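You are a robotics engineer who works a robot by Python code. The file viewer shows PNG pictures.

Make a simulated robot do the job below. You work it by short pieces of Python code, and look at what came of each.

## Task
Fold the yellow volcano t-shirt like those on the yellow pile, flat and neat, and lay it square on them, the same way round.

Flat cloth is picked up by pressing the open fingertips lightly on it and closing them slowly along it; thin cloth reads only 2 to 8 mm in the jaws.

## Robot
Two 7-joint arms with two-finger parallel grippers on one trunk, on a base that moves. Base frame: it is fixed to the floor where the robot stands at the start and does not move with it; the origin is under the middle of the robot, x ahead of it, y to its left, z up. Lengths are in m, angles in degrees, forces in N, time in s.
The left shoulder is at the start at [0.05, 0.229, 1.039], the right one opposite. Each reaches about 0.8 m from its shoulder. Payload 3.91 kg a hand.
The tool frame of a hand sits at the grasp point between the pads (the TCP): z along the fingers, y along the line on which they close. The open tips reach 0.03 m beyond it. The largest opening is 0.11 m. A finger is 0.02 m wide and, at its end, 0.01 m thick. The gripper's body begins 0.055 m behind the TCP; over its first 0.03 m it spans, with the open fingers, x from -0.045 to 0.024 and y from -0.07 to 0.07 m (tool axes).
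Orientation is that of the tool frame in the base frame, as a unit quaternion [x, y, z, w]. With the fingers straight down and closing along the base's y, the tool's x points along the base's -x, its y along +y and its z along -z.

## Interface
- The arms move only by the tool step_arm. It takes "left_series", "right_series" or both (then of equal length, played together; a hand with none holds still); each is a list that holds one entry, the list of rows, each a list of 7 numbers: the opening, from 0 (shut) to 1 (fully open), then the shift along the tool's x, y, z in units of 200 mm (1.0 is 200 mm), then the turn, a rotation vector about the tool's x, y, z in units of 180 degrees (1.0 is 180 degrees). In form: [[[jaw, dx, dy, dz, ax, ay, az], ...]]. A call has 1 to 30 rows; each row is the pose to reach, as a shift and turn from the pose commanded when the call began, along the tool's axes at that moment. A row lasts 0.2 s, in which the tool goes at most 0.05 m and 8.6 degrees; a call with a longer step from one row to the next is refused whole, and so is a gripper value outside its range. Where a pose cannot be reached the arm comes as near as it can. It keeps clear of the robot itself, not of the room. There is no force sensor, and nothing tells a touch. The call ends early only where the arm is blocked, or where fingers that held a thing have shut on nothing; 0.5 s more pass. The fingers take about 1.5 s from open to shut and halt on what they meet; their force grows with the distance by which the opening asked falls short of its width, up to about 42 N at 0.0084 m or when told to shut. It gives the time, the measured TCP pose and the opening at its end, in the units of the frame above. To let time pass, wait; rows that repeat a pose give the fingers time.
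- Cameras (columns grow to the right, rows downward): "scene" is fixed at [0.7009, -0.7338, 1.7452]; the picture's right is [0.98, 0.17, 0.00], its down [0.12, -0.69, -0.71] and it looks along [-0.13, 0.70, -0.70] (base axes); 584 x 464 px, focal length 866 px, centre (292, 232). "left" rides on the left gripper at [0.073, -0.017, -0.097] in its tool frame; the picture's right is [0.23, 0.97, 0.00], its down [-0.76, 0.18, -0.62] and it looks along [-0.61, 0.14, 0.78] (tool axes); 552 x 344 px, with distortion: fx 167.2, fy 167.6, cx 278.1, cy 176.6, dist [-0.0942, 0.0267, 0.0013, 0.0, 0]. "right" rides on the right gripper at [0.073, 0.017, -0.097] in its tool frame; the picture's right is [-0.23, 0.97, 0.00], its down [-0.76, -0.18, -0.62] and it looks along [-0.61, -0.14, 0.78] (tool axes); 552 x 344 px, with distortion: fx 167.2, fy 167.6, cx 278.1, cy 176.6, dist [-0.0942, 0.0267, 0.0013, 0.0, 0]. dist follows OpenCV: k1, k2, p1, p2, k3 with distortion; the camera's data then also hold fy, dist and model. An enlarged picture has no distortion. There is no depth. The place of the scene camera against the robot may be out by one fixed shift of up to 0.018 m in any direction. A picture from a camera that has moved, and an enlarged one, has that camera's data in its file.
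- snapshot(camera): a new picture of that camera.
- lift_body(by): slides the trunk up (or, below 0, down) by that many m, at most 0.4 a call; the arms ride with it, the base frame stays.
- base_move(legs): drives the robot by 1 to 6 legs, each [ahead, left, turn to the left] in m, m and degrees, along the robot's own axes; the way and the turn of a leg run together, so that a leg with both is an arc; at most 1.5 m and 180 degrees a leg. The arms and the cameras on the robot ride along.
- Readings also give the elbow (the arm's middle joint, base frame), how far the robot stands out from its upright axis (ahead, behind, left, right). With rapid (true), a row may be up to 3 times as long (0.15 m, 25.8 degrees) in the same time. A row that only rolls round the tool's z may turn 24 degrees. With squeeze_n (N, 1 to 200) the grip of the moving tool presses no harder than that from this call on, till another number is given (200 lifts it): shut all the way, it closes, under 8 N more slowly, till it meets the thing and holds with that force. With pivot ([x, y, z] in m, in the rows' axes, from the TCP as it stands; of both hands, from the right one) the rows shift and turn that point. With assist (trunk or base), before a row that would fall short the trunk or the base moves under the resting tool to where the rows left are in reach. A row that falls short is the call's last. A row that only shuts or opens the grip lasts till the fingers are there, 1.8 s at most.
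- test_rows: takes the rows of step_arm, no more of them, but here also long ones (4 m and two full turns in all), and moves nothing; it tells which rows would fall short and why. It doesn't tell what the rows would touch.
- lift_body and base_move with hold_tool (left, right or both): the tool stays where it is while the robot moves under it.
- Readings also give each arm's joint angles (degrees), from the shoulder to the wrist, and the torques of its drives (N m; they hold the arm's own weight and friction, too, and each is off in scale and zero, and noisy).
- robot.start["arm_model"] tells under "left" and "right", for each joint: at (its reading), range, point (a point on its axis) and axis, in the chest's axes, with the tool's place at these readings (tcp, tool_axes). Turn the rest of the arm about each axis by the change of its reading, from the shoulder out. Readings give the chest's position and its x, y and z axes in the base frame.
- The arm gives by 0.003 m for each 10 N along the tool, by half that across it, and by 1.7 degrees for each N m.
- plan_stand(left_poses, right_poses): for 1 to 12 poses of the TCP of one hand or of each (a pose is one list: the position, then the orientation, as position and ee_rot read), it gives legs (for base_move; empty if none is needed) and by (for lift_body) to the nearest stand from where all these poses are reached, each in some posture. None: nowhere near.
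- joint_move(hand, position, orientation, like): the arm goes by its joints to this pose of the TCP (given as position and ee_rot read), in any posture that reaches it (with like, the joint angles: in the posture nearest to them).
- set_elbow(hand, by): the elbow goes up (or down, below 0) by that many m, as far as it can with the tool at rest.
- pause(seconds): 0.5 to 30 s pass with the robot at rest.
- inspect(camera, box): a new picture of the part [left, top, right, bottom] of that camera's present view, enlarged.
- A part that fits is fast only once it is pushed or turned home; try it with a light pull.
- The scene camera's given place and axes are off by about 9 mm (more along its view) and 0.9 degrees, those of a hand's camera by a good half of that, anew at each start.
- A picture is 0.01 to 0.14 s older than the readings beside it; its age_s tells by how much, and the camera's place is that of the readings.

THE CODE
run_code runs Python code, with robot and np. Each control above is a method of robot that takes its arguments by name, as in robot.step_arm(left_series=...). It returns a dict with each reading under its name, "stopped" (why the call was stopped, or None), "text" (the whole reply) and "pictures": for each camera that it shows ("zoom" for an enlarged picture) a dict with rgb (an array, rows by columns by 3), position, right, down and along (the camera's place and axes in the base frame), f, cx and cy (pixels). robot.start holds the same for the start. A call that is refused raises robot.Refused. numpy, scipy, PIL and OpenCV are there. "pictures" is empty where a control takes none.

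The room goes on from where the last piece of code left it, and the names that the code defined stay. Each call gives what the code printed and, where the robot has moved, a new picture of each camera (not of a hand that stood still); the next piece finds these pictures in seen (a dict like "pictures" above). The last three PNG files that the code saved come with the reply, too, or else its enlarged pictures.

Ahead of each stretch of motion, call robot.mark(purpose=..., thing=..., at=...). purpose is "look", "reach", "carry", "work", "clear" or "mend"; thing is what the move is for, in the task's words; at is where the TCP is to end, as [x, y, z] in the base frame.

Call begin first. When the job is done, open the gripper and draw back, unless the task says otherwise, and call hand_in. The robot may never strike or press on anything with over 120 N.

Request:
begin()

```text
The code runs in /workdir/runs/start0.
time: 0.0
left_position: [0.3994, 0.1861, 1.0922]
left_ee_rot: [0.002, 1.0, 0.002, 0.003]
left_grip_width: 0.1101
left_joint angles: [141.4, 40.2, -112.1, 98.9, -51.2, 97.8, -126.5]
left_joint torques: [9.65, -3.05, 4.19, -2.43, -0.01, 0.03, -0.12]
left_elbow: [0.2108, 0.4148, 1.229]
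right_position: [0.3815, -0.1694, 1.1222]
right_ee_rot: [0.0, 1.0, 0.003, -0.002]
right_grip_width: 0.1101
right_joint angles: [148.0, 36.6, -115.3, 97.1, -44.2, 98.0, -126.5]
right_joint torques: [9.4, -2.03, 4.16, -3.55, 0.04, -0.06, -0.08]
right_elbow: [0.1951, -0.399, 1.255]
trunk travel left (down, up): [-0.259, 0.244]
robot x, y, heading: [-0.0007, 0.0006, 0.1]
stands out: [0.45, 0.3, 0.49, 0.47]
chest position: [-0.0001, 0.0, 1.0392]
chest axes: [[1.0, 0.0, 0.0], [0.0, 1.0, 0.0], [0.0, 0.0, 1.0]]
at 0 s; pictures: scene, right, left
```

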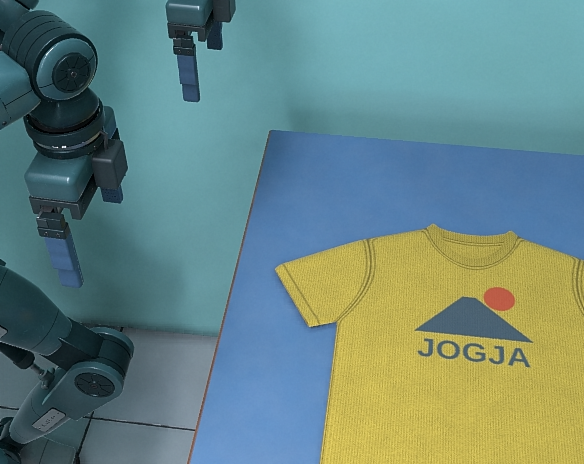

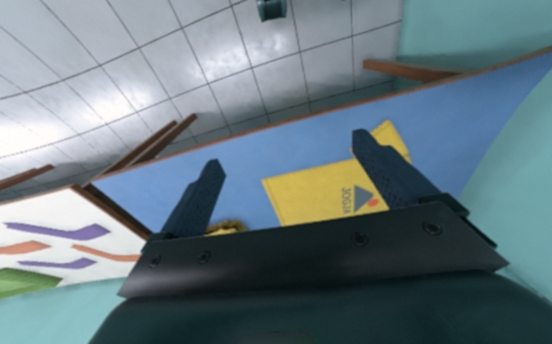

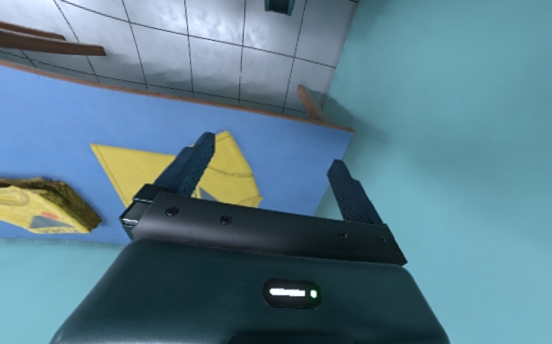

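```python
import json
print(robot.start.keys())
for k,v in robot.start.items():
    if k not in('pictures','text'): print(k,v)
for c,p in robot.start['pictures'].items():
    print(c,{k:(v if k!='rgb' else v.shape) for k,v in p.items()})
from PIL import Image
for c in ['left','right']:
    Image.fromarray(robot.start['pictures'][c]['rgb']).resize((1656,1032),Image.LANCZOS).save(f'{c}0.png')
```

```text
dict_keys(['stopped', 'text', 'time', 'left_position', 'left_ee_rot', 'left_grip_width', 'left_joint angles', 'left_joint torques', 'left_elbow', 'right_position', 'right_ee_rot', 'right_grip_width', 'right_joint angles', 'right_joint torques', 'right_elbow', 'trunk travel left (down, up)', 'robot x, y, heading', 'stands out', 'chest position', 'chest axes', 'pictures', 'arm_model'])
stopped None
time 0.0
left_position [0.3994, 0.1861, 1.0922]
left_ee_rot [0.002, 1.0, 0.002, 0.003]
left_grip_width 0.1101
left_joint angles [141.4, 40.2, -112.1, 98.9, -51.2, 97.8, -126.5]
left_joint torques [9.65, -3.05, 4.19, -2.43, -0.01, 0.03, -0.12]
left_elbow [0.2108, 0.4148, 1.229]
right_position [0.3815, -0.1694, 1.1222]
right_ee_rot [0.0, 1.0, 0.003, -0.002]
right_grip_width 0.1101
right_joint angles [148.0, 36.6, -115.3, 97.1, -44.2, 98.0, -126.5]
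right_joint torques [9.4, -2.03, 4.16, -3.55, 0.04, -0.06, -0.08]
right_elbow [0.1951, -0.399, 1.255]
trunk travel left (down, up) [-0.259, 0.244]
robot x, y, heading [-0.0007, 0.0006, 0.1]
stands out [0.45, 0.3, 0.49, 0.47]
chest position [-0.0001, 0.0, 1.0392]
chest axes [[1.0, 0.0, 0.0], [0.0, 1.0, 0.0], [0.0, 0.0, 1.0]]
arm_model {'left': {'at': [141.35, 40.16, -112.14, 98.88, -51.23, 97.81, -126.48], 'range': [[-66.0, 170.0], [-23.0, 147.0], [-147.0, 147.0], [2.0, 144.0], [-164.0, 164.0], [-115.0, 115.0], [-172.0, 172.0]], 'point': [[0.05, 0.1646, 0.0], [0.05, 0.229, 0.0], [0.0944, 0.289, 0.0555], [0.2113, 0.4148, 0.1896], [0.279, 0.3487, 0.2152], [0.3986, 0.1857, 0.243], [0.3989, 0.1859, 0.188]], 'axis': [[0.0, -1.0, 0.0], [-0.781, 0.0, 0.6246], [-0.4773, -0.645, -0.5968], [0.5716, 0.288, -0.7683], [-0.5858, 0.7989, -0.1363], [0.8059, 0.5921, 0.0064], [-0.0054, -0.0035, 1.0]], 'slides': [False, False, False, False, False, False, False], 'tcp': [0.3996, 0.1864, 0.053], 'tool_axes': [[-1.0, 0.0031, -0.0054], [0.003, 1.0, 0.0035], [0.0054, 0.0035, -1.0]]}, 'right': {'at': [148.0, 36.56, -115.29, 97.14, -44.22, 98.02, -126.47], 'range': [[-66.0, 170.0], [-23.0, 147.0], [-147.0, 147.0], [2.0, 144.0], [-164.0, 164.0], [-115.0, 115.0], [-172.0, 172.0]], 'point': [[0.05, -0.1646, 0.0], [0.05, -0.229, 0.0], [0.0896, -0.2844, 0.0633], [0.1949, -0.3991, 0.2158], [0.2616, -0.3328, 0.2437], [0.3819, -0.1707, 0.273], [0.3817, -0.1703, 0.218]], 'axis': [[0.0, -1.0, 0.0], [0.848, 0.0, -0.53], [0.4257, -0.5956, 0.6812], [-0.6319, 0.3431, 0.6949], [0.5897, 0.7947, 0.1439], [-0.8036, 0.5951, 0.0067], [-0.0028, 0.0075, -1.0]], 'slides': [False, False, False, False, False, False, False], 'tcp': [0.3813, -0.1693, 0.083], 'tool_axes': [[-1.0, 0.0008, 0.0029], [0.0008, 1.0, 0.0075], [-0.0028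, 0.0075, -1.0]]}}
scene {'position': array([ 0.7009, -0.7338,  1.7452]), 'right': array([0.9846, 0.175 , 0.    ]), 'down': array([ 0.1224, -0.6883, -0.715 ]), 'along': array([-0.1252,  0.704 , -0.6991]), 'f': 865.8, 'cx': 292.0, 'cy': 232.0, 'age_s': 0.058, 'rgb': (464, 584, 3)}
right {'position': array([ 0.3072, -0.1528,  1.2197]), 'right': array([0.2293, 0.9733, 0.0061]), 'down': array([ 0.7635, -0.1838,  0.6191]), 'along': array([ 0.6038, -0.1373, -0.7853]), 'f': 167.2, 'cx': 278.1, 'cy': 176.6, 'fy': 167.6, 'dist': array([-0.0942,  0.0267,  0.0013,  0.    ,  0.    ]), 'model': 'radial', 'age_s': 0.045, 'rgb': (344, 552, 3)}
left {'position': array([0.3259, 0.1682, 1.1883]), 'right': array([-0.2229,  0.9748,  0.0022]), 'down': array([0.7594, 0.1723, 0.6273]), 'along': array([ 0.6112,  0.1416, -0.7788]), 'f': 167.2, 'cx': 278.1, 'cy': 176.6, 'fy': 167.6, 'dist': array([-0.0942,  0.0267,  0.0013,  0.    ,  0.    ]), 'model': 'radial', 'age_s': 0.026, 'rgb': (344, 552, 3)}
at 0 s; pictures: left0.png, right0.png
```

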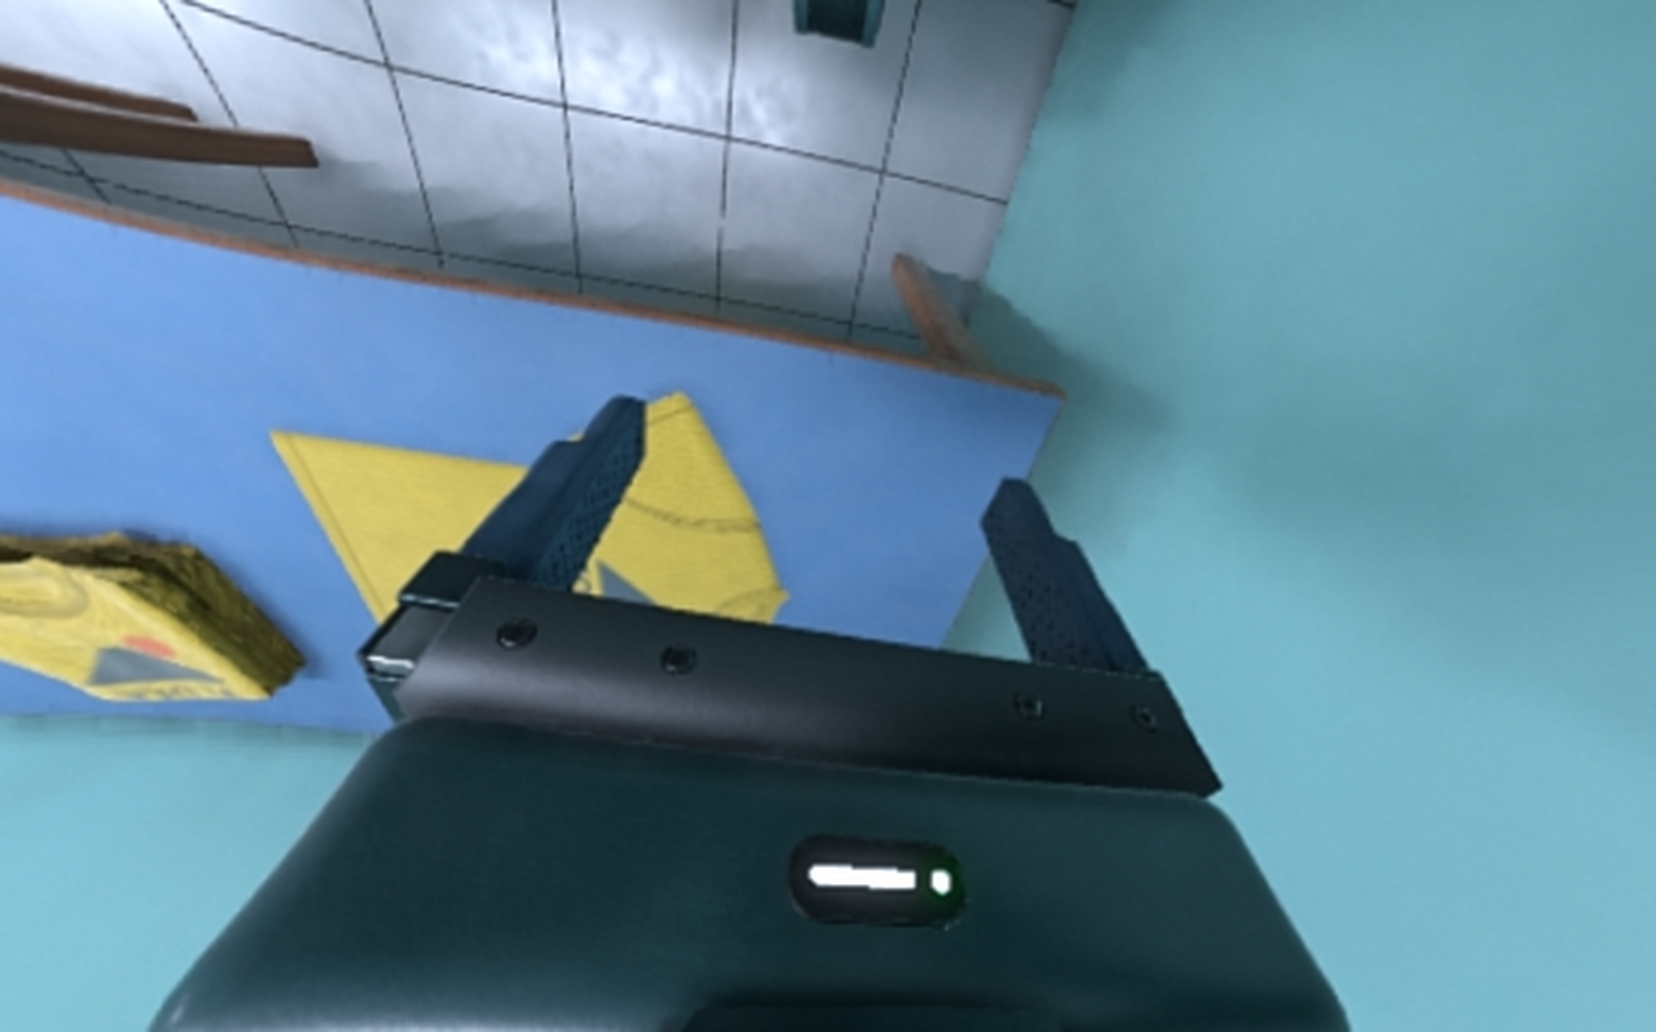

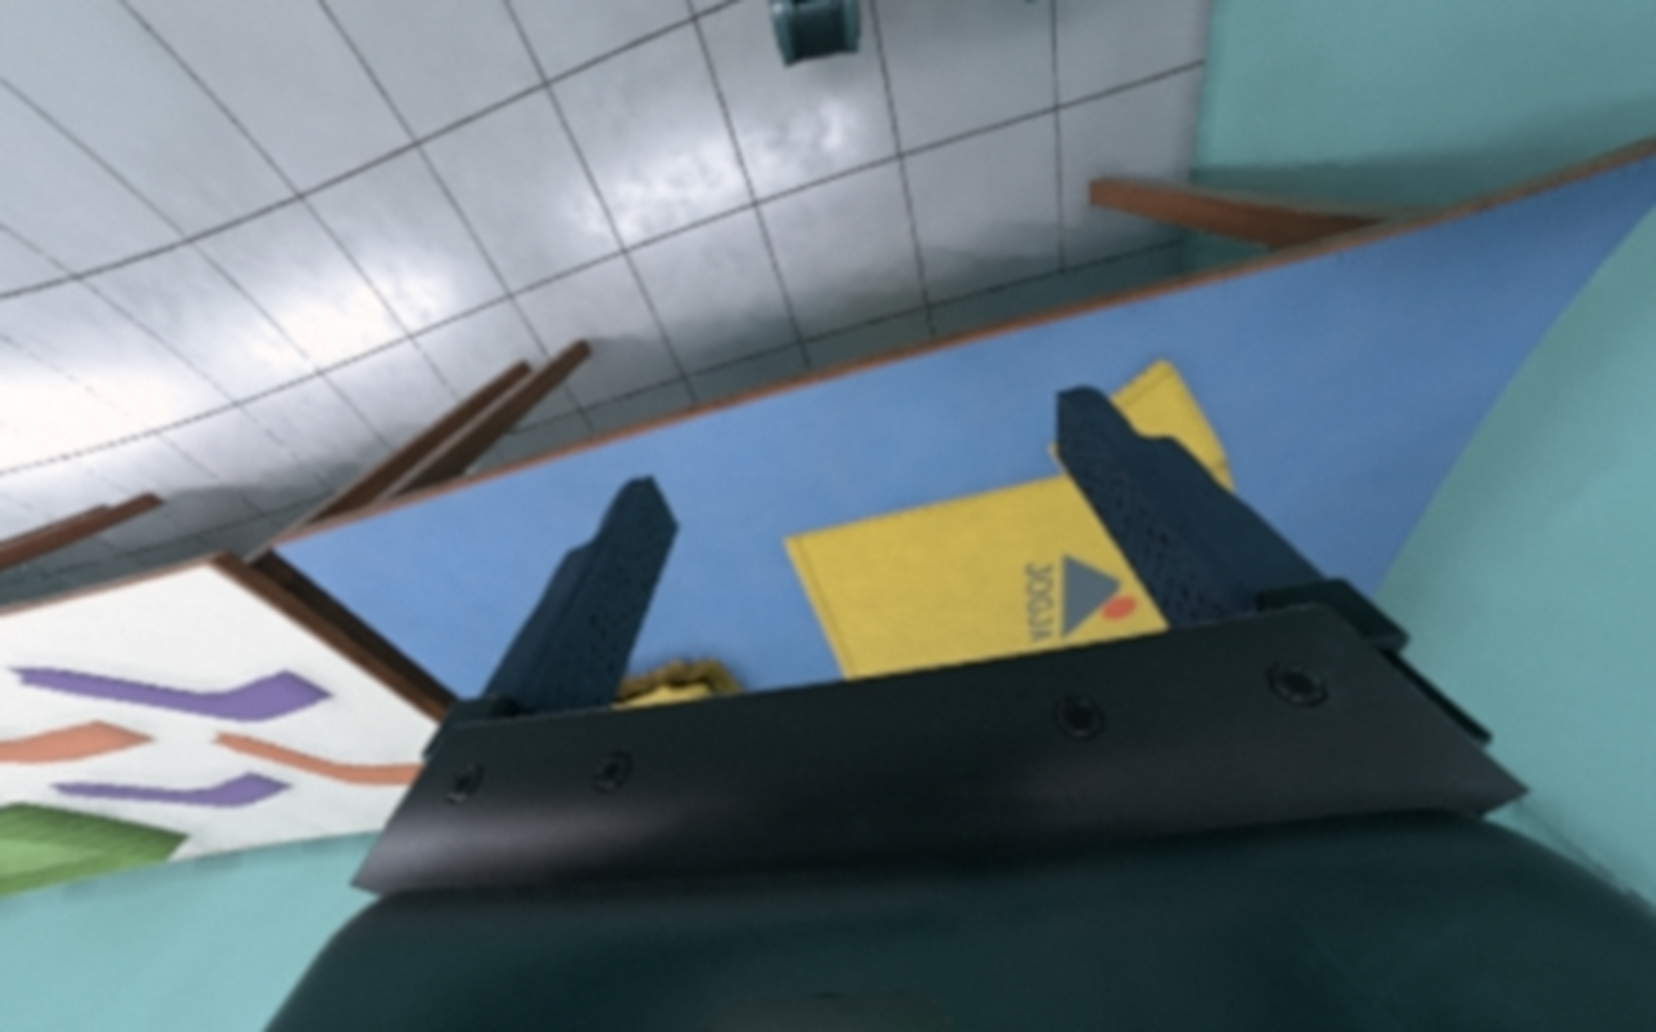

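```python
import cv2
def KD(p):
    K=np.array([[p['f'],0,p['cx']],[0,p.get('fy',p['f']),p['cy']],[0,0,1.]])
    D=np.array(p.get('dist',np.zeros(5)),float) if p.get('dist',None) is not None else np.zeros(5)
    return K,D
def Rm(p): return np.stack([p['right'],p['down'],p['along']],1)
def ray(p,u,v):
    K,D=KD(p)
    n=cv2.undistortPointsIter(np.array([[[u,v]]],float),K,D,None,None,(cv2.TERM_CRITERIA_COUNT|cv2.TERM_CRITERIA_EPS,100,1e-9))[0,0]
    d=Rm(p)@np.array([n[0],n[1],1.]); return np.array(p['position']),d/np.linalg.norm(d)
def onz(p,u,v,z):
    o,d=ray(p,u,v); return o+d*(z-o[2])/d[2]
def proj(p,X):
    X=np.atleast_2d(X); c=(X-np.array(p['position']))@Rm(p)
    K,D=KD(p); x=c[:,0]/c[:,2]; y=c[:,1]/c[:,2]; r2=x*x+y*y
    k=1+D[0]*r2+D[1]*r2*r2+D[4]*r2**3
    xd=x*k+2*D[2]*x*y+D[3]*(r2+2*x*x); yd=y*k+D[2]*(r2+2*y*y)+2*D[3]*x*y
    uv=np.stack([K[0,0]*xd+K[0,2],K[1,1]*yd+K[1,2]],1); uv[c[:,2]<=0.01]=-1e4
    return uv
def tri(obs):
    A=np.zeros((3,3));b=np.zeros(3);rs=[]
    for p,u,v in obs:
        o,d=ray(p,u,v);M=np.eye(3)-np.outer(d,d);A+=M;b+=M@o;rs.append((o,M))
    X=np.linalg.solve(A,b); return X,[round(float(np.linalg.norm(M@(X-o))),4) for o,M in rs]
def ortho(p,z,xr,yr,res=0.001,grid=0.1):
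    # picture: up = +x, left = +y
    xs=np.arange(xr[1],xr[0],-res); ys=np.arange(yr[1],yr[0],-res)
    Y,X=np.meshgrid(ys,xs); P=np.stack([X.ravel(),Y.ravel(),np.full(X.size,z)],1)
    uv=proj(p,P).astype(np.float32)
    im=cv2.remap(np.ascontiguousarray(p['rgb']),uv[:,0].reshape(X.shape),uv[:,1].reshape(X.shape),cv2.INTER_CUBIC)
    if grid:
        for x in np.arange(np.ceil(xr[0]/grid)*grid,xr[1],grid):
            r=int(round((xr[1]-x)/res)); 
            if r<im.shape[0]: im[r,::4]=255; cv2.putText(im,f'{x:.2f}',(2,r-2),0,0.4,(255,255,255),1)
        for y in np.arange(np.ceil(yr[0]/grid)*grid,yr[1],grid):
            c=int(round((yr[1]-y)/res)); 
            if c<im.shape[1]: im[::4,c]=255; cv2.putText(im,f'{y:.2f}',(c+2,12),0,0.4,(255,255,255),1)
    return im
def save(im,n): Image.fromarray(im).save(n)
S=robot.start['pictures']; L,R,SC=S['left'],S['right'],S['scene']
print('hem',tri([(L,272/3,432/3),(R,784/3,539/3)]))
print('sleeve top',tri([(L,684/3,392/3),(R,1166/3,359/3),(SC,275,268)]))
print('sleeve top',tri([(L,684/3,392/3),(R,1166/3,359/3)]))
print('sleeve low',tri([(R,1049/3,448/3),(SC,309,327)]))
print('table corner',tri([(L,1063/3,397/3),(SC,271,130)]))
print('sun',tri([(R,1119/3,608/3),(SC,499.5,299)]))
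print('collar',tri([(L,789/3,597/3),(SC,432,224)]))
```

```text
hem (array([ 0.62192973, -0.27868362,  0.81102305]), [0.0007, 0.0007])
sleeve top (array([0.51221267, 0.09664416, 0.82247245]), [0.0094, 0.0117, 0.0204])
sleeve top (array([0.50505837, 0.08962255, 0.81865323]), [0.0017, 0.0017])
sleeve low (array([0.58453857, 0.00745753, 0.81180348]), [0.0149, 0.0149])
table corner (array([0.45122705, 0.38504966, 0.84487554]), [0.0201, 0.0201])
sun (array([0.84586212, 0.10897067, 0.80514162]), [0.0153, 0.0153])
collar (array([0.73283483, 0.22116154, 0.82598788]), [0.0207, 0.0207])
at 0 s; pictures: none, as the robot has not moved
```

```python
ims=[ortho(p,0.812,(0.35,1.35),(-1.1,0.6),0.002) for p in (L,R,SC)]
save(np.vstack(ims),'o.png')
a=robot.inspect(camera='left',box=[0,160,120,250])
print({k:(v if k!='rgb' else v.shape) for k,v in a['pictures']['zoom'].items()})
save(a['pictures']['zoom']['rgb'],'z1.png')
Z0=a['pictures']['zoom']
a=robot.inspect(camera='scene',box=[260,180,584,464])
save(a['pictures']['zoom']['rgb'],'z2.png')
print(a['text'])
```

```text
{'position': array([0.3259, 0.1682, 1.1883]), 'right': array([-0.2229,  0.9748,  0.0022]), 'down': array([0.7594, 0.1723, 0.6273]), 'along': array([ 0.6112,  0.1416, -0.7788]), 'f': 595.2, 'cx': 1094.4, 'cy': 65.9, 'age_s': 0.026, 'rgb': (347, 552, 3)}
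1.63 times; it has an f, cx and cy of its own
at 0 s; pictures: o.png, z1.png, z2.png
```

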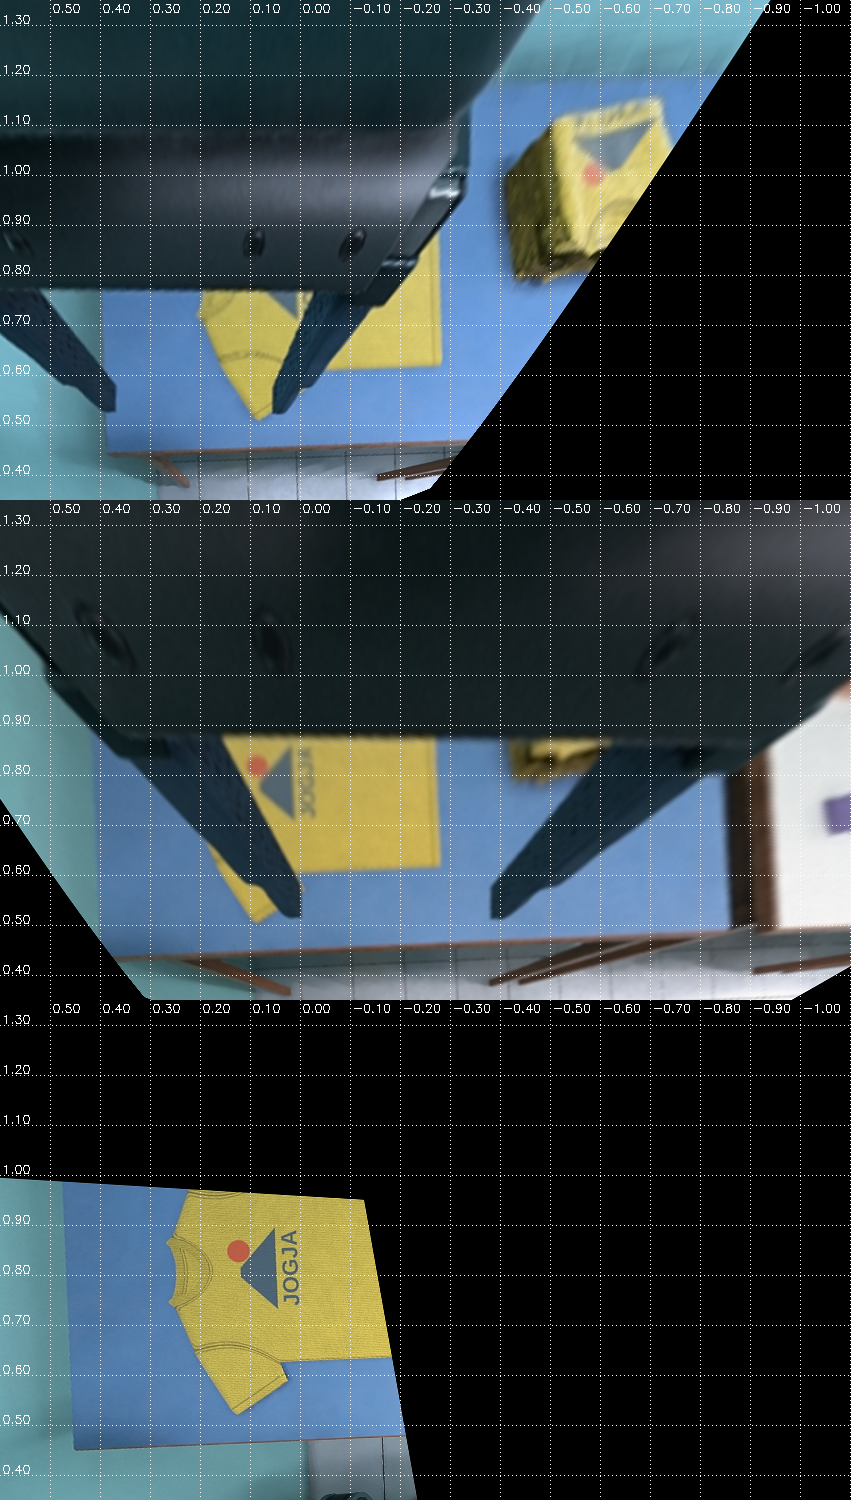

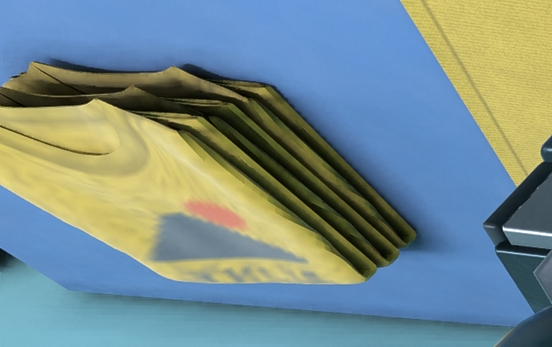

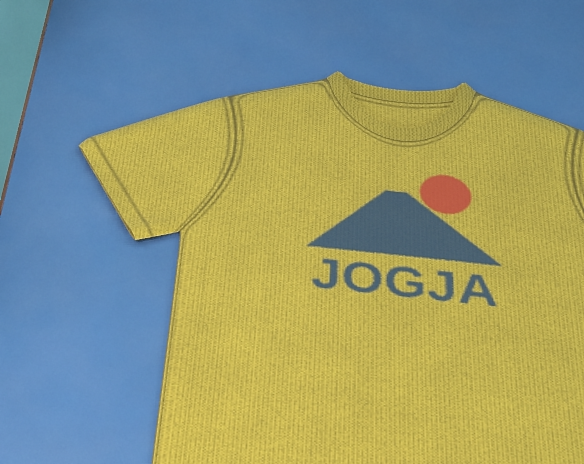

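```python
a=robot.inspect(camera='left',box=[0,170,60,215]);Z1=a['pictures']['zoom'];print(a['text'])
b=robot.inspect(camera='left',box=[45,185,110,240]);Z2=b['pictures']['zoom']
c=robot.inspect(camera='right',box=[195,205,260,245]);Z3=c['pictures']['zoom']
for i,z in enumerate([Z1,Z2,Z3]):
    save(cv2.resize(z['rgb'],None,fx=2,fy=2,interpolation=cv2.INTER_CUBIC),f'z{i}.png')
```

```text
7.10 times; it has an f, cx and cy of its own
at 0 s; pictures: z0.png, z1.png, z2.png
```

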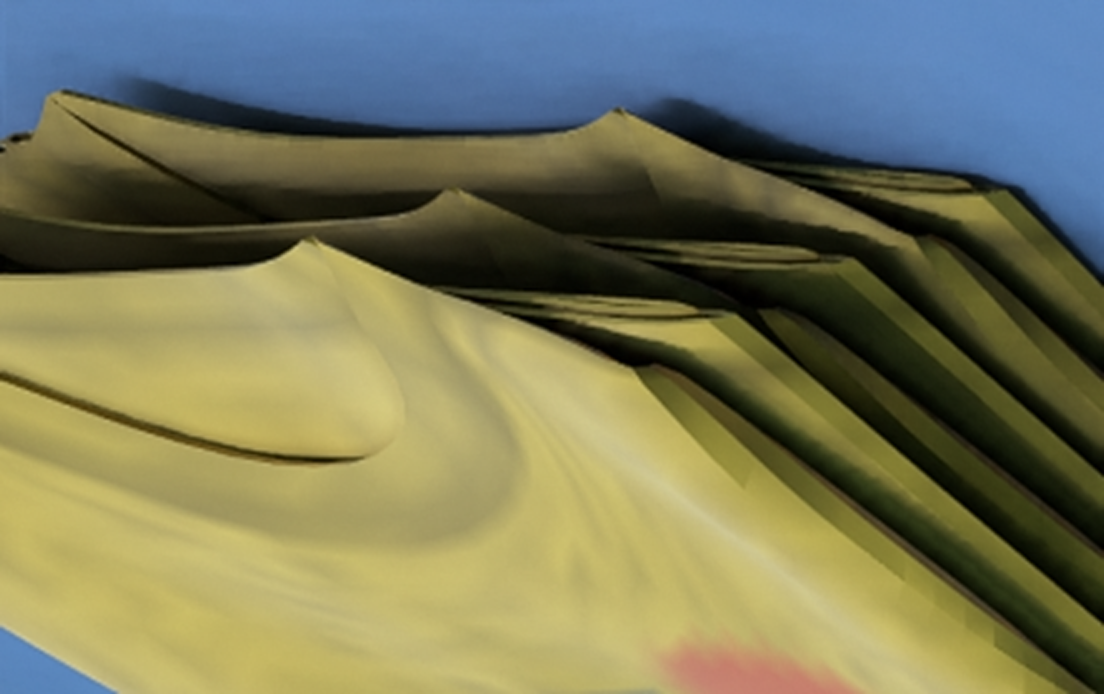

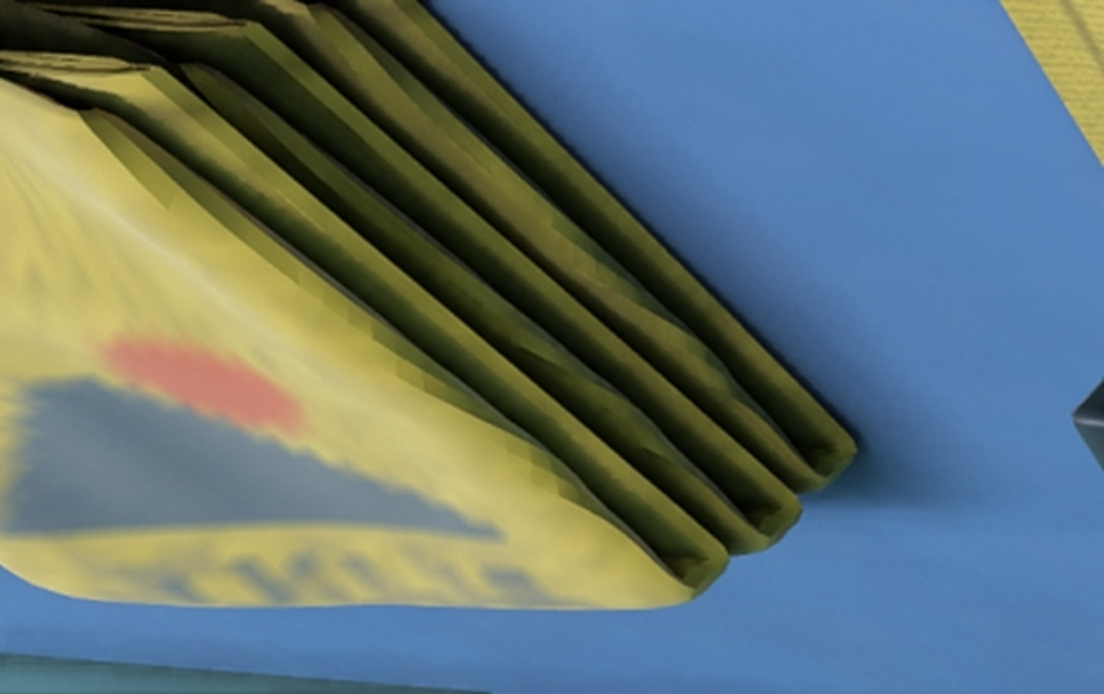

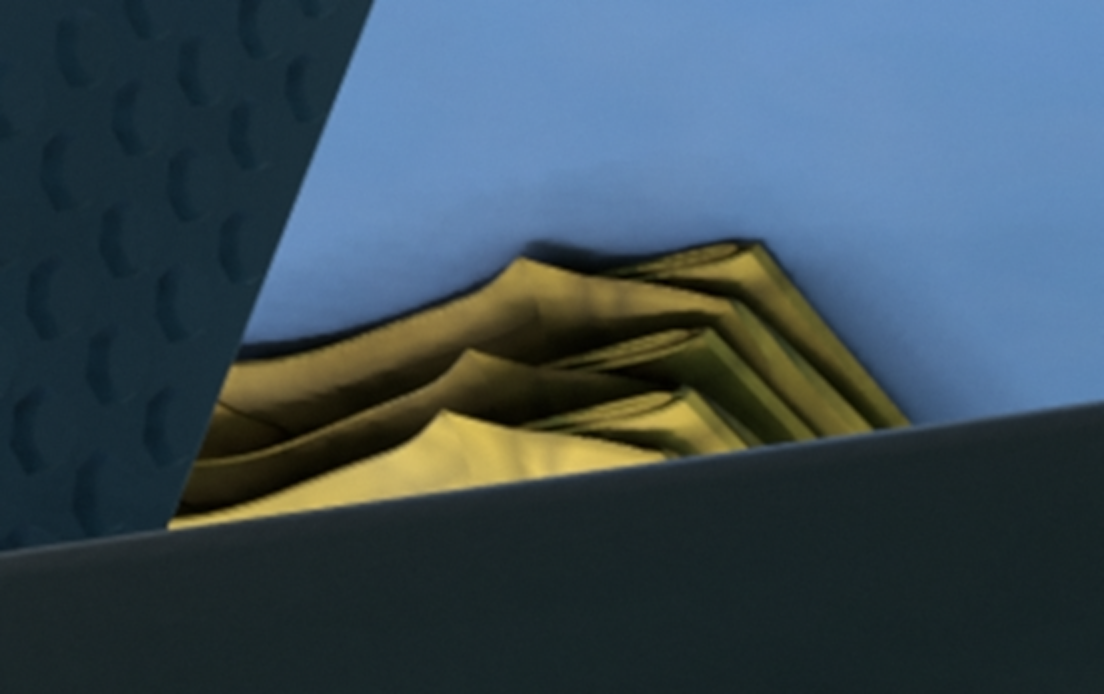

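```python
print('wall',onz(L,1010/3,200/3,0),onz(L,1075/3,5/3,0),onz(R,1200/3,65/3,0),onz(R,1185/3,240/3,0))
print('legs',onz(L,905/3,258/3,0),onz(R,1092/3,192/3,0),onz(L,316/3,152/3,0),onz(R,586/3,347/3,0),onz(R,526/3,367/3,0))
print('wheel',onz(L,838/3,40/3,0.08),onz(R,820/3,58/3,0.08))
for y in (-0.1,-0.05,0,0.05):
    o,d=ray(SC,95,383); print('knee',o+d*(y-o[1])/d[1]); o,d=ray(SC,0,290); print('  link',o+d*(y-o[1])/d[1])
a=robot.inspect(camera='scene',box=[0,160,160,300]);Za=a['pictures']['zoom']
b=robot.inspect(camera='scene',box=[130,0,270,112]);Zb=b['pictures']['zoom']
c=robot.inspect(camera='scene',box=[0,240,280,464]);Zc=c['pictures']['zoom']
from scipy.spatial.transform import Rotation as Rot
def tips(pos,q,w):
    M=Rot.from_quat(q).as_matrix(); out=[]
    for s in(-1,1):
        for dx in(-.01,.01):
            for dy in (0,0.01):
                out.append(np.array(pos)+M@np.array([dx,s*(w/2+dy),0.03]))
    return np.array(out)
for z,h,n in((Za,'right','a'),(Zb,'left','b')):
    im=z['rgb'].copy()
    for u,v in proj(z,tips(robot.start[h+'_position'],robot.start[h+'_ee_rot'],0.11)): cv2.circle(im,(int(u),int(v)),2,(255,0,0),-1)
    save(im,f'z{n}.png')
save(Zc['rgb'],'zc.png')
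```

```text
wall [0.3301719  0.54270786 0.        ] [0.02869695 0.53067158 0.        ] [0.31851034 0.56186865 0.        ] [0.62477206 0.58665613 0.        ]
legs [0.48953345 0.36529495 0.        ] [0.48856591 0.37147827 0.        ] [ 0.54335618 -0.8392362   0.        ] [ 5.43756631e-01 -8.29661066e-01  2.22044605e-16] [ 0.54841869 -1.00751949  0.        ]
wheel [0.17887434 0.14338225 0.08      ] [ 0.16544121 -0.13765386  0.08      ]
knee [ 0.3189881  -0.1         0.78565664]
  link [ 0.22564069 -0.1         0.95463255]
knee [ 0.28885936 -0.05        0.70995899]
  link [ 0.18814784 -0.05        0.89226529]
knee [0.25873062 0.         0.63426134]
  link [0.150655   0.         0.82989802]
knee [0.22860188 0.05       0.5585637 ]
  link [0.11316215 0.05       0.76753076]
at 0 s; pictures: za.png, zb.png, zc.png
```

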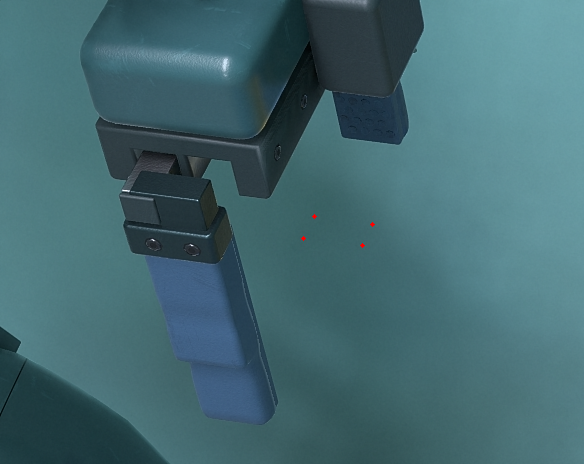

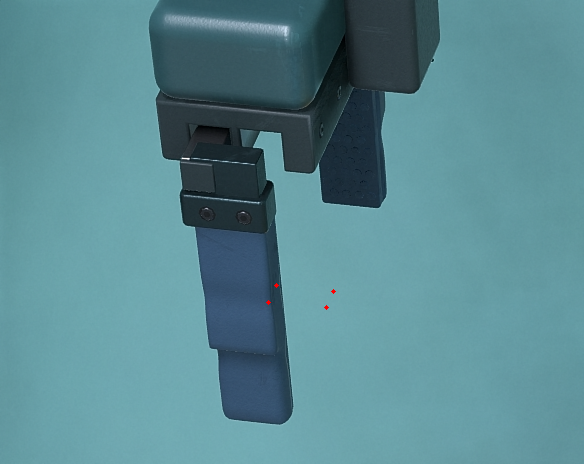

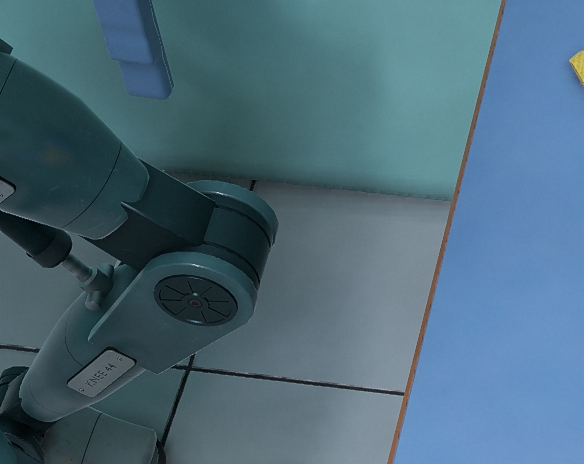

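```python
def zoom(cam,box):
    return robot.inspect(camera=cam,box=[int(round(b)) for b in box])['pictures']['zoom']
def sheet(zs,name,cols=2,scale=1.0):
    ims=[]
    H=max(z['rgb'].shape[0] for z in zs);W=max(z['rgb'].shape[1] for z in zs)
    for z in zs:
        im=np.zeros((H,W,3),np.uint8); im[:z['rgb'].shape[0],:z['rgb'].shape[1]]=z['rgb']; ims.append(im)
    while len(ims)%cols: ims.append(np.zeros((H,W,3),np.uint8))
    im=np.vstack([np.hstack(ims[i:i+cols]) for i in range(0,len(ims),cols)])
    if scale!=1: im=cv2.resize(im,None,fx=scale,fy=scale,interpolation=cv2.INTER_CUBIC)
    save(im,name); return W,H
LA=zoom('left',[170,115,290,215]);LB=zoom('left',[290,105,400,185]);LC=zoom('left',[60,120,160,190]);LD=zoom('left',[100,0,340,110])
RA=zoom('right',[325,110,425,180]);RB=zoom('right',[320,165,420,225]);RC=zoom('right',[190,145,300,230]);RD=zoom('right',[170,0,410,130])
print(sheet([LA,LB,LC,LD],'a.png'),sheet([RA,RB,RC,RD],'b.png'))
SA=zoom('scene',[260,240,380,340]);SB=zoom('scene',[400,210,550,380]);SCc=zoom('scene',[230,100,330,180]);SD=zoom('scene',[0,320,230,464])
print(sheet([SA,SB,SCc,SD],'c.png'))
```

```text
(552, 347) (552, 347)
(584, 464)
at 0 s; pictures: a.png, b.png, c.png
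```

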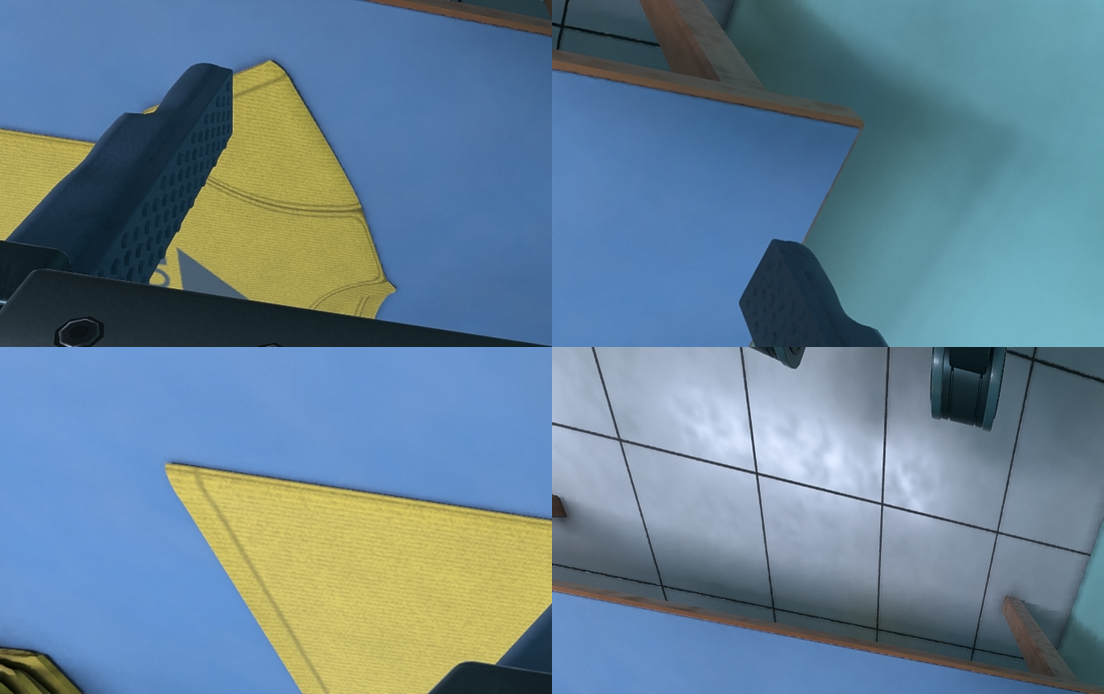

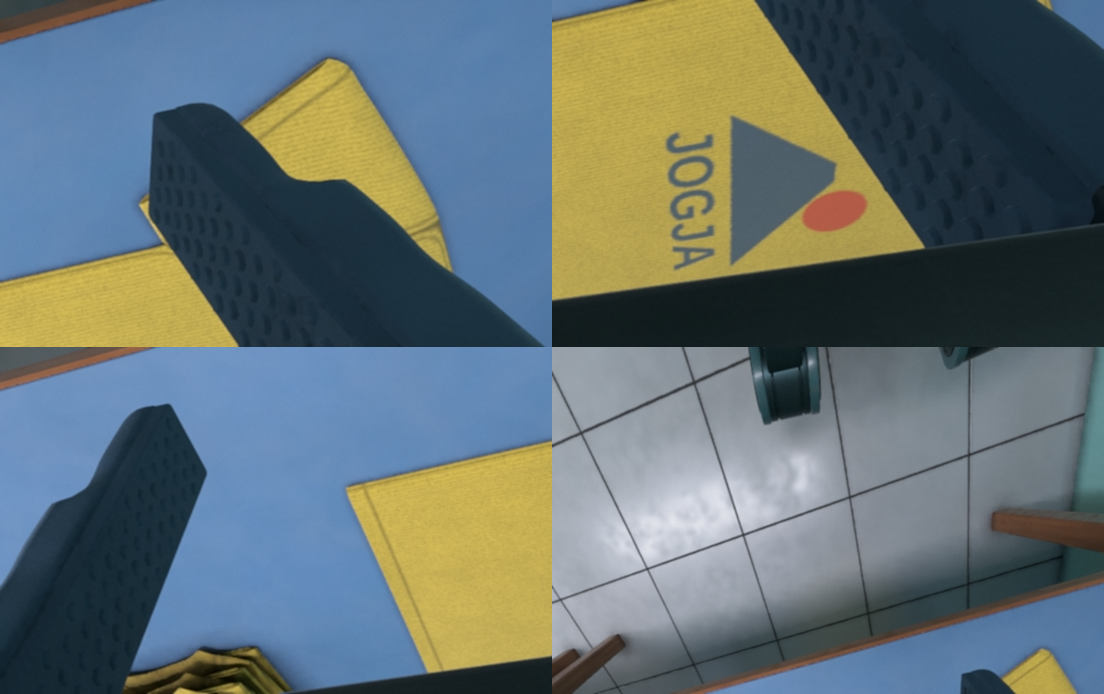

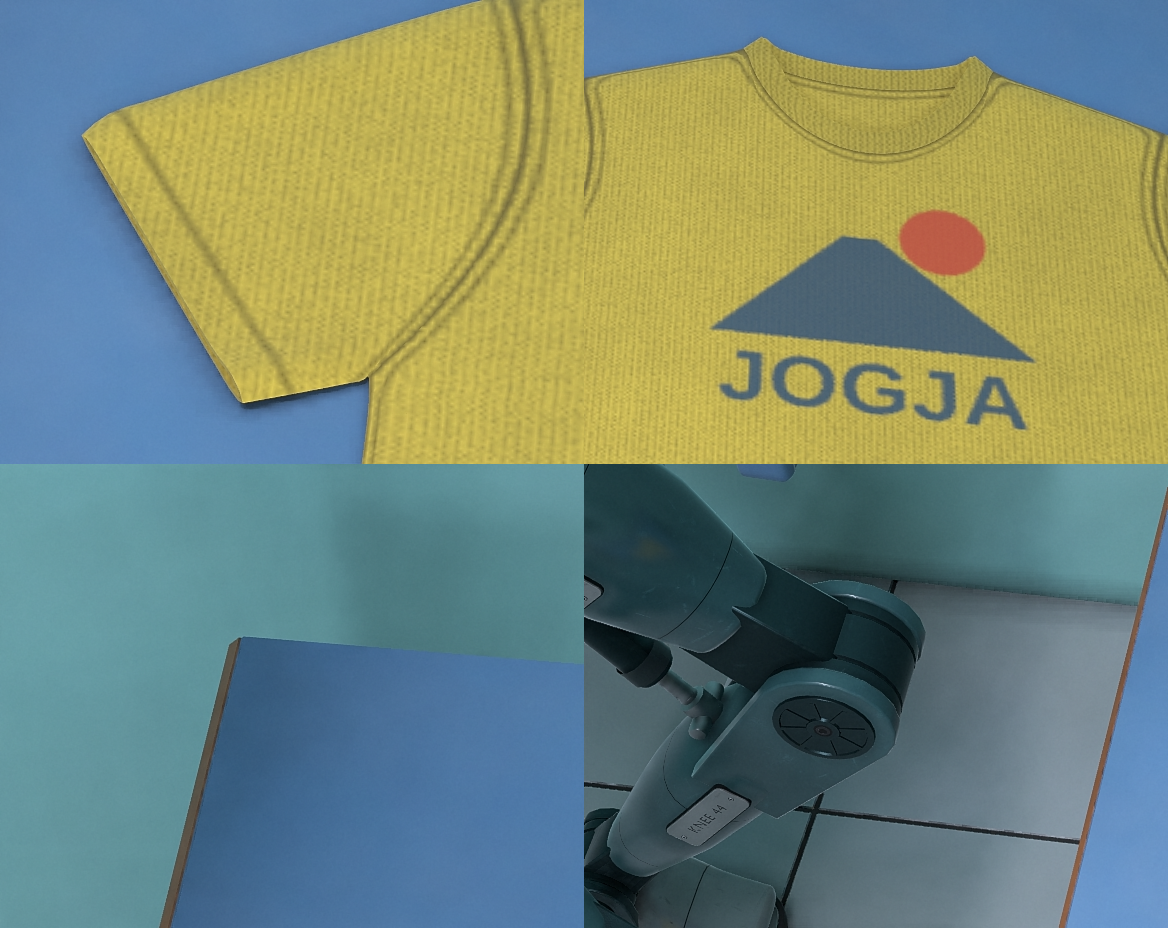

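```python
from scipy.optimize import least_squares
for z,pts in((LD,[(621,440),(757,473),(882,504),(997,533),(663,586),(774,608),(878,629),(975,649),(1033,359)]),(RD,[(969,455),(850,496),(742,534),(647,568),(561,599),(968,583),(868,612),(777,639),(696,664),(694,382),(582,433)])):
    print([np.round(onz(z,u-552,v-347,0)[:2],3).tolist() for u,v in pts])
print(onz(SD,232,347,0))
for z,h,pts in((LA,'left',[(232,70),(233,133)]),(LB,'left',[(221,240),(187,303)]),(RA,'right',[(154,113),(150,205)]),(RC,'right',[(171,57),(207,125)])):
    M=Rot.from_quat(robot.start[h+'_ee_rot']).as_matrix();P=np.array(robot.start[h+'_position'])
    for u,v in pts:
        o,d=ray(z,u,v);o=M.T@(o-P);d=M.T@d
        print(h,np.round(o+d*(0.03-o[2])/d[2],4))
```

```text
[[0.377, -0.651], [0.366, -0.342], [0.357, -0.034], [0.349, 0.275], [0.686, -0.642], [0.674, -0.332], [0.664, -0.02], [0.655, 0.291], [0.04, 0.265]]
[[0.329, 0.296], [0.341, -0.016], [0.355, -0.33], [0.37, -0.637], [0.386, -0.943], [0.636, 0.31], [0.649, -0.002], [0.663, -0.312], [0.68, -0.614], [0.048, -0.342], [0.065, -0.65]]
[0.03148277 0.32164217 0.        ]
left [ 0.0066 -0.0551  0.03  ]
left [-0.0112 -0.0549  0.03  ]
left [0.0058 0.0503 0.03  ]
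left [-0.0121  0.0501  0.03  ]
right [0.0088 0.064  0.03  ]
right [-0.0096  0.0641  0.03  ]
right [ 0.0088 -0.0542  0.03  ]
right [-0.0112 -0.0545  0.03  ]
at 0 s; pictures: none, as the robot has not moved
```

```python
def corr(p,c,shift=np.zeros(3)):
    q=dict(p); M=Rm(p); u,_,vt=np.linalg.svd(M); M=u@vt
    M2=M@Rot.from_rotvec(c[:3]).as_matrix()
    q['right'],q['down'],q['along']=M2[:,0],M2[:,1],M2[:,2]
    q['position']=np.array(p['position'])+M@c[3:6]+shift
    return q
def ang(p,X,u,v):
    # residual as an angle (rad), in the camera's frame
    K,D=KD(p)
    n=cv2.undistortPoints(np.array([[[u,v]]],float),K,D)[0,0]
    d=np.array([n[0],n[1],1.]);d/=np.linalg.norm(d)
    c=(X-p['position'])@Rm(p);c/=np.linalg.norm(c)
    return c-d
OBS=[] # cam, view, pic, u, v, point
def add(cam,view,pic,d):
    for k,(u,v) in d.items(): OBS.append((cam,view,pic,u,v,k))
add('left','L0',LA,{'t_slT':(271,60),'t_colN':(397,289),'t_volN':(177,248)})
add('left','L0',LB,{'T_corner':(308,128)}); add('left','L0',LC,{'t_hemN':(165,116)})
add('left','L0',LD,{f'f_{k}':(u-552,v-347) for k,(u,v) in {'1_-2':(621,440),'1_-1':(757,473),'1_0':(882,504),'1_1':(997,533),'2_-2':(663,586),'2_-1':(774,608),'2_0':(878,629),'2_1':(975,649),'0_1':(1033,359)}.items()})
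add('right','R0',RA,{'t_slT':(329,58),'t_slL':(139,203)});add('right','R0',RB,{'t_volN':(180,115),'t_volF':(179,266),'t_sun':(282,211)});add('right','R0',RC,{'t_hemN':(346,142)})
add('right','R0',RD,{f'f_{k}':(u-552,v-347) for k,(u,v) in {'1_1':(969,455),'1_0':(850,496),'1_-1':(742,534),'1_-2':(647,568),'2_1':(968,583),'2_0':(868,612),'2_-1':(777,639),'2_-2':(696,664)}.items()})
add('scene','S',SA,{'t_slT':(82,135),'t_slL':(243,403)});add('scene','S',SB,{'t_colN':(178,38),'t_volN':(127,328),'t_volF':(452,362),'t_sun':(358,243)})
add('scene','S',SCc,{'T_corner':(242,173)});add('scene','S',SD,{'f_0_1':(232,347)})
TOOL={'L0':(np.array(robot.start['left_position']),robot.start['left_ee_rot']),'R0':(np.array(robot.start['right_position']),robot.start['right_ee_rot'])}
FO=[] # cam, view of the hand, pic,u,v, tool point
for z,h,vw,s,pts in((LA,'left','L0',-1,[(232,70),(233,133)]),(LB,'left','L0',1,[(221,240),(187,303)]),(RA,'right','R0',1,[(154,113),(150,205)]),(RC,'right','R0',-1,[(171,57),(207,125)])):
    for (u,v),x in zip(pts,(0.0095,-0.0095)): FO.append((h,vw,z,u,v,np.array([x,s*0.055,0.03])))
for z,vw,pts in((Za,'R0',[(205,417),(271,425),(342,138),(402,144)]),(Zb,'L0',[(223,419),(289,425),(324,203),(381,208)])):
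    for (u,v),t in zip(pts,[(0.0095,-0.063),(-0.0095,-0.063),(0.0095,0.055),(-0.0095,0.055)]): FO.append(('scene',vw,z,u,v,np.array([t[0],t[1],0.03])))
def bundle(zprior=None):
    global CAL,PT,ZT,VS
    names=sorted({o[5] for o in OBS}); views=sorted({o[1] for o in OBS if o[1]!='S'}|{o[1] for o in FO})
    P0=[]
    for n in names:
        o=[o for o in OBS if o[5]==n][0]; P0.append(onz(o[2],o[3],o[4],0 if n[0]=='f' else 0.812))
    x0=np.concatenate([np.zeros(18),[0.81],np.zeros(3*len(views)),np.ravel(P0)])
    def un(x):
        return {'scene':x[:6],'left':x[6:12],'right':x[12:18]},x[18],dict(zip(views,x[19:19+3*len(views)].reshape(-1,3))),dict(zip(names,x[19+3*len(views):].reshape(-1,3)))
    def f(x):
        C,zt,V,P=un(x);r=[]
        for cam,vw,pic,u,v,k in OBS: r.append(ang(corr(pic,C[cam],V.get(vw,np.zeros(3))),P[k],u,v)/(0.0007 if cam=='scene' else 0.002))
        for cam,vw,pic,u,v,t in FO:
            X=TOOL[vw][0]+Rot.from_quat(TOOL[vw][1]).apply(t)+(V[vw] if cam=='scene' else 0)
            r.append(ang(corr(pic,C[cam]),X,u,v)/(0.0012 if cam=='scene' else 0.005))
        r+= [C['scene'][:3]/0.012,C['scene'][3:]/0.015]
        for h in('left','right'): r+=[C[h][:3]/0.008,C[h][3:]/0.004]
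        for v in views: r.append(V[v]/0.0025)
        for n in names:
            if n[0]=='f': r.append([P[n][2]/0.001])
            if n[0]=='T': r.append([(P[n][2]-zt)/0.0005])
            if n[0]=='t': r.append([(P[n][2]-zt-0.004)/0.0015])
        if zprior: r.append([(zt-zprior)/0.002])
        return np.concatenate(r)
    s=least_squares(f,x0,loss='soft_l1',x_scale=0.01); CAL,ZT,VS,PT=un(s.x)
    print('cost',s.cost,len(s.fun),'table',ZT)
    for k,c in CAL.items(): print(k,np.round(np.degrees(c[:3]),2),np.round(c[3:],4))
    for k,c in VS.items(): print(k,np.round(c,4))
    for k,c in PT.items():
        if k[0]!='f': print(k,np.round(c,4))
    return s
s=bundle()
print('knee',tri([(corr(LD,CAL['left']),962-552,425-347),(corr(SD,CAL['scene']),325,200)]))
```

```text
cost 15.849071494991682 197 table 0.8007373807526925
scene [-0.92 -0.39 -0.09] [-0.0101  0.013   0.0177]
left [ 0.18  0.88 -0.19] [ 0.0005 -0.0004 -0.0079]
right [-0.33 -0.22  0.01] [-0.004 -0.002  0.01 ]
L0 [ 0.0019 -0.0028 -0.0016]
R0 [-0.0015  0.0028  0.002 ]
T_corner [0.4433 0.4    0.8008]
t_colN [0.7284 0.2184 0.8038]
t_hemN [ 0.6266 -0.2836  0.8044]
t_slL [ 0.578  -0.0103  0.8048]
t_slT [0.5116 0.0849 0.8045]
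t_sun [0.8285 0.0845 0.8049]
t_volF [0.8745 0.0162 0.805 ]
t_volN [0.7177 0.009  0.8051]
knee (array([0.21598852, 0.15255375, 0.42447318]), [0.0007, 0.0007])
at 0 s; pictures: none, as the robot has not moved
```

```python
ST=dict(robot.start); CMD={}
def sync(r,hands=('left','right')):
    for h in hands: CMD[h]=[np.array(r[h+'_position']),Rot.from_quat(r[h+'_ee_rot']),CMD[h][2] if h in CMD else 1.0]
def show(r):
    print('t',r.get('time'),'stopped',r['stopped'])
    for h in('left','right'):
        if h+'_position' in r: print(h,r[h+'_position'],'cmd',np.round(CMD[h][0],4),'q',r[h+'_ee_rot'],'w',r[h+'_grip_width'],'\n   j',r[h+'_joint angles'],'tq',r[h+'_joint torques'],'elbow',r[h+'_elbow'])
    print('base',r.get('robot x, y, heading'),'chest',r.get('chest position'),'out',r.get('stands out'))
robot.mark(purpose='reach',thing='yellow volcano t-shirt',at=[0.64,0.106,1.09])
r=robot.base_move(legs=[[0.24,-0.08,0]]); sync(r); show(r); print(r['text'][:300]); ST=r
```

```text
t 2.1 stopped None
left [0.6479, 0.1063, 1.0923] cmd [0.6479 0.1063 1.0923] q [0.003, 1.0, 0.002, 0.003] w 0.1101 
   j [141.3, 40.2, -112.1, 98.9, -51.2, 97.8, -126.5] tq [9.94, -2.64, 3.98, -2.26, -0.03, -0.01, -0.1] elbow [0.4599, 0.335, 1.2288]
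right [0.6292, -0.2492, 1.1223] cmd [ 0.6292 -0.2492  1.1223] q [0.001, 1.0, 0.003, -0.002] w 0.1101 
   j [148.0, 36.6, -115.3, 97.1, -44.2, 98.0, -126.5] tq [9.43, -1.66, 4.23, -3.67, 0.06, -0.02, -0.05] elbow [0.4419, -0.479, 1.255]
base [0.2486, -0.0781, -0.3] chest [0.2482, -0.0794, 1.0392] out [0.45, 0.3, 0.48, 0.47]
time: 2.1
left_position: [0.6479, 0.1063, 1.0923]
left_ee_rot: [0.003, 1.0, 0.002, 0.003]
left_grip_width: 0.1101
left_joint angles: [141.3, 40.2, -112.1, 98.9, -51.2, 97.8, -126.5]
left_joint torques: [9.94, -2.64, 3.98, -2.26, -0.03, -0.01, -0.1]
left_elbow: [0.4599, 0.335, 1.2288]
right_position:
at 2 s; pictures: scene, right, left
```

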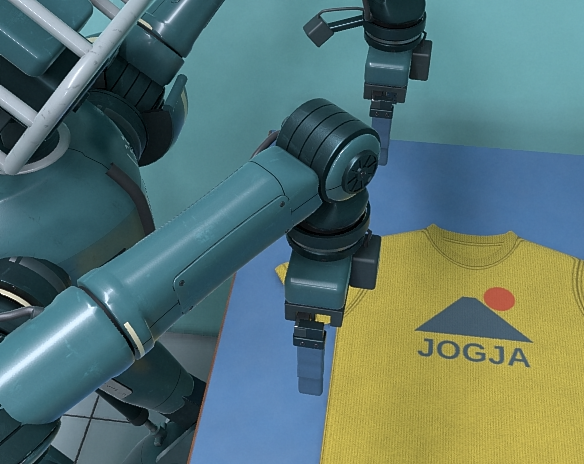

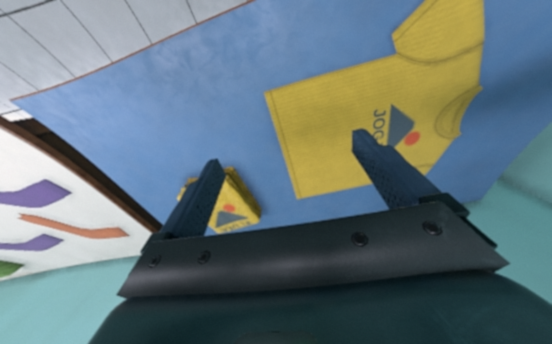

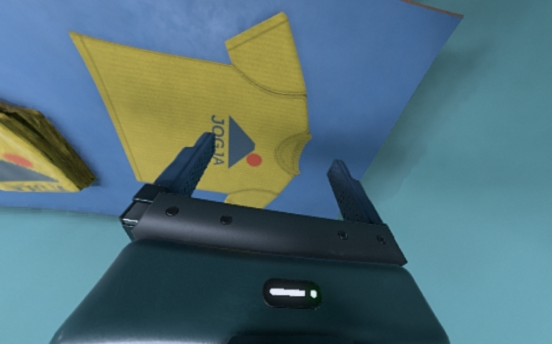

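```python
SCn=corr(seen['scene'],CAL['scene'])
for (u,v) in[(153,205),(140,270),(195,385)]:
    for y in(-0.08,0.07):
        o,d=ray(SCn,u,v); print((u,v),np.round(o+d*(y-o[1])/d[1],3))
L1,R1=seen['left'],seen['right']
L1A=zoom('left',[50,10,200,120]);L1B=zoom('left',[200,0,340,110]);L1C=zoom('left',[200,110,330,215]);L1D=zoom('left',[0,90,150,210])
R1A=zoom('right',[250,75,350,140]);R1B=zoom('right',[370,0,500,100]);R1C=zoom('right',[360,85,500,185]);R1D=zoom('right',[170,155,310,240])
print(sheet([L1A,L1B,L1C,L1D],'a.png'),sheet([R1A,R1B,R1C,R1D],'b.png'))
R1P=zoom('right',[190,160,275,238]); sheet([R1P],'c.png',1,2)
```

```text
(153, 205) [ 0.412 -0.08   1.068]
(153, 205) [0.348 0.07  0.918]
(140, 270) [ 0.383 -0.08   0.956]
(140, 270) [0.312 0.07  0.78 ]
(195, 385) [ 0.431 -0.08   0.731]
(195, 385) [0.371 0.07  0.502]
(552, 347) (552, 347)
at 2 s; pictures: a.png, b.png, c.png
```

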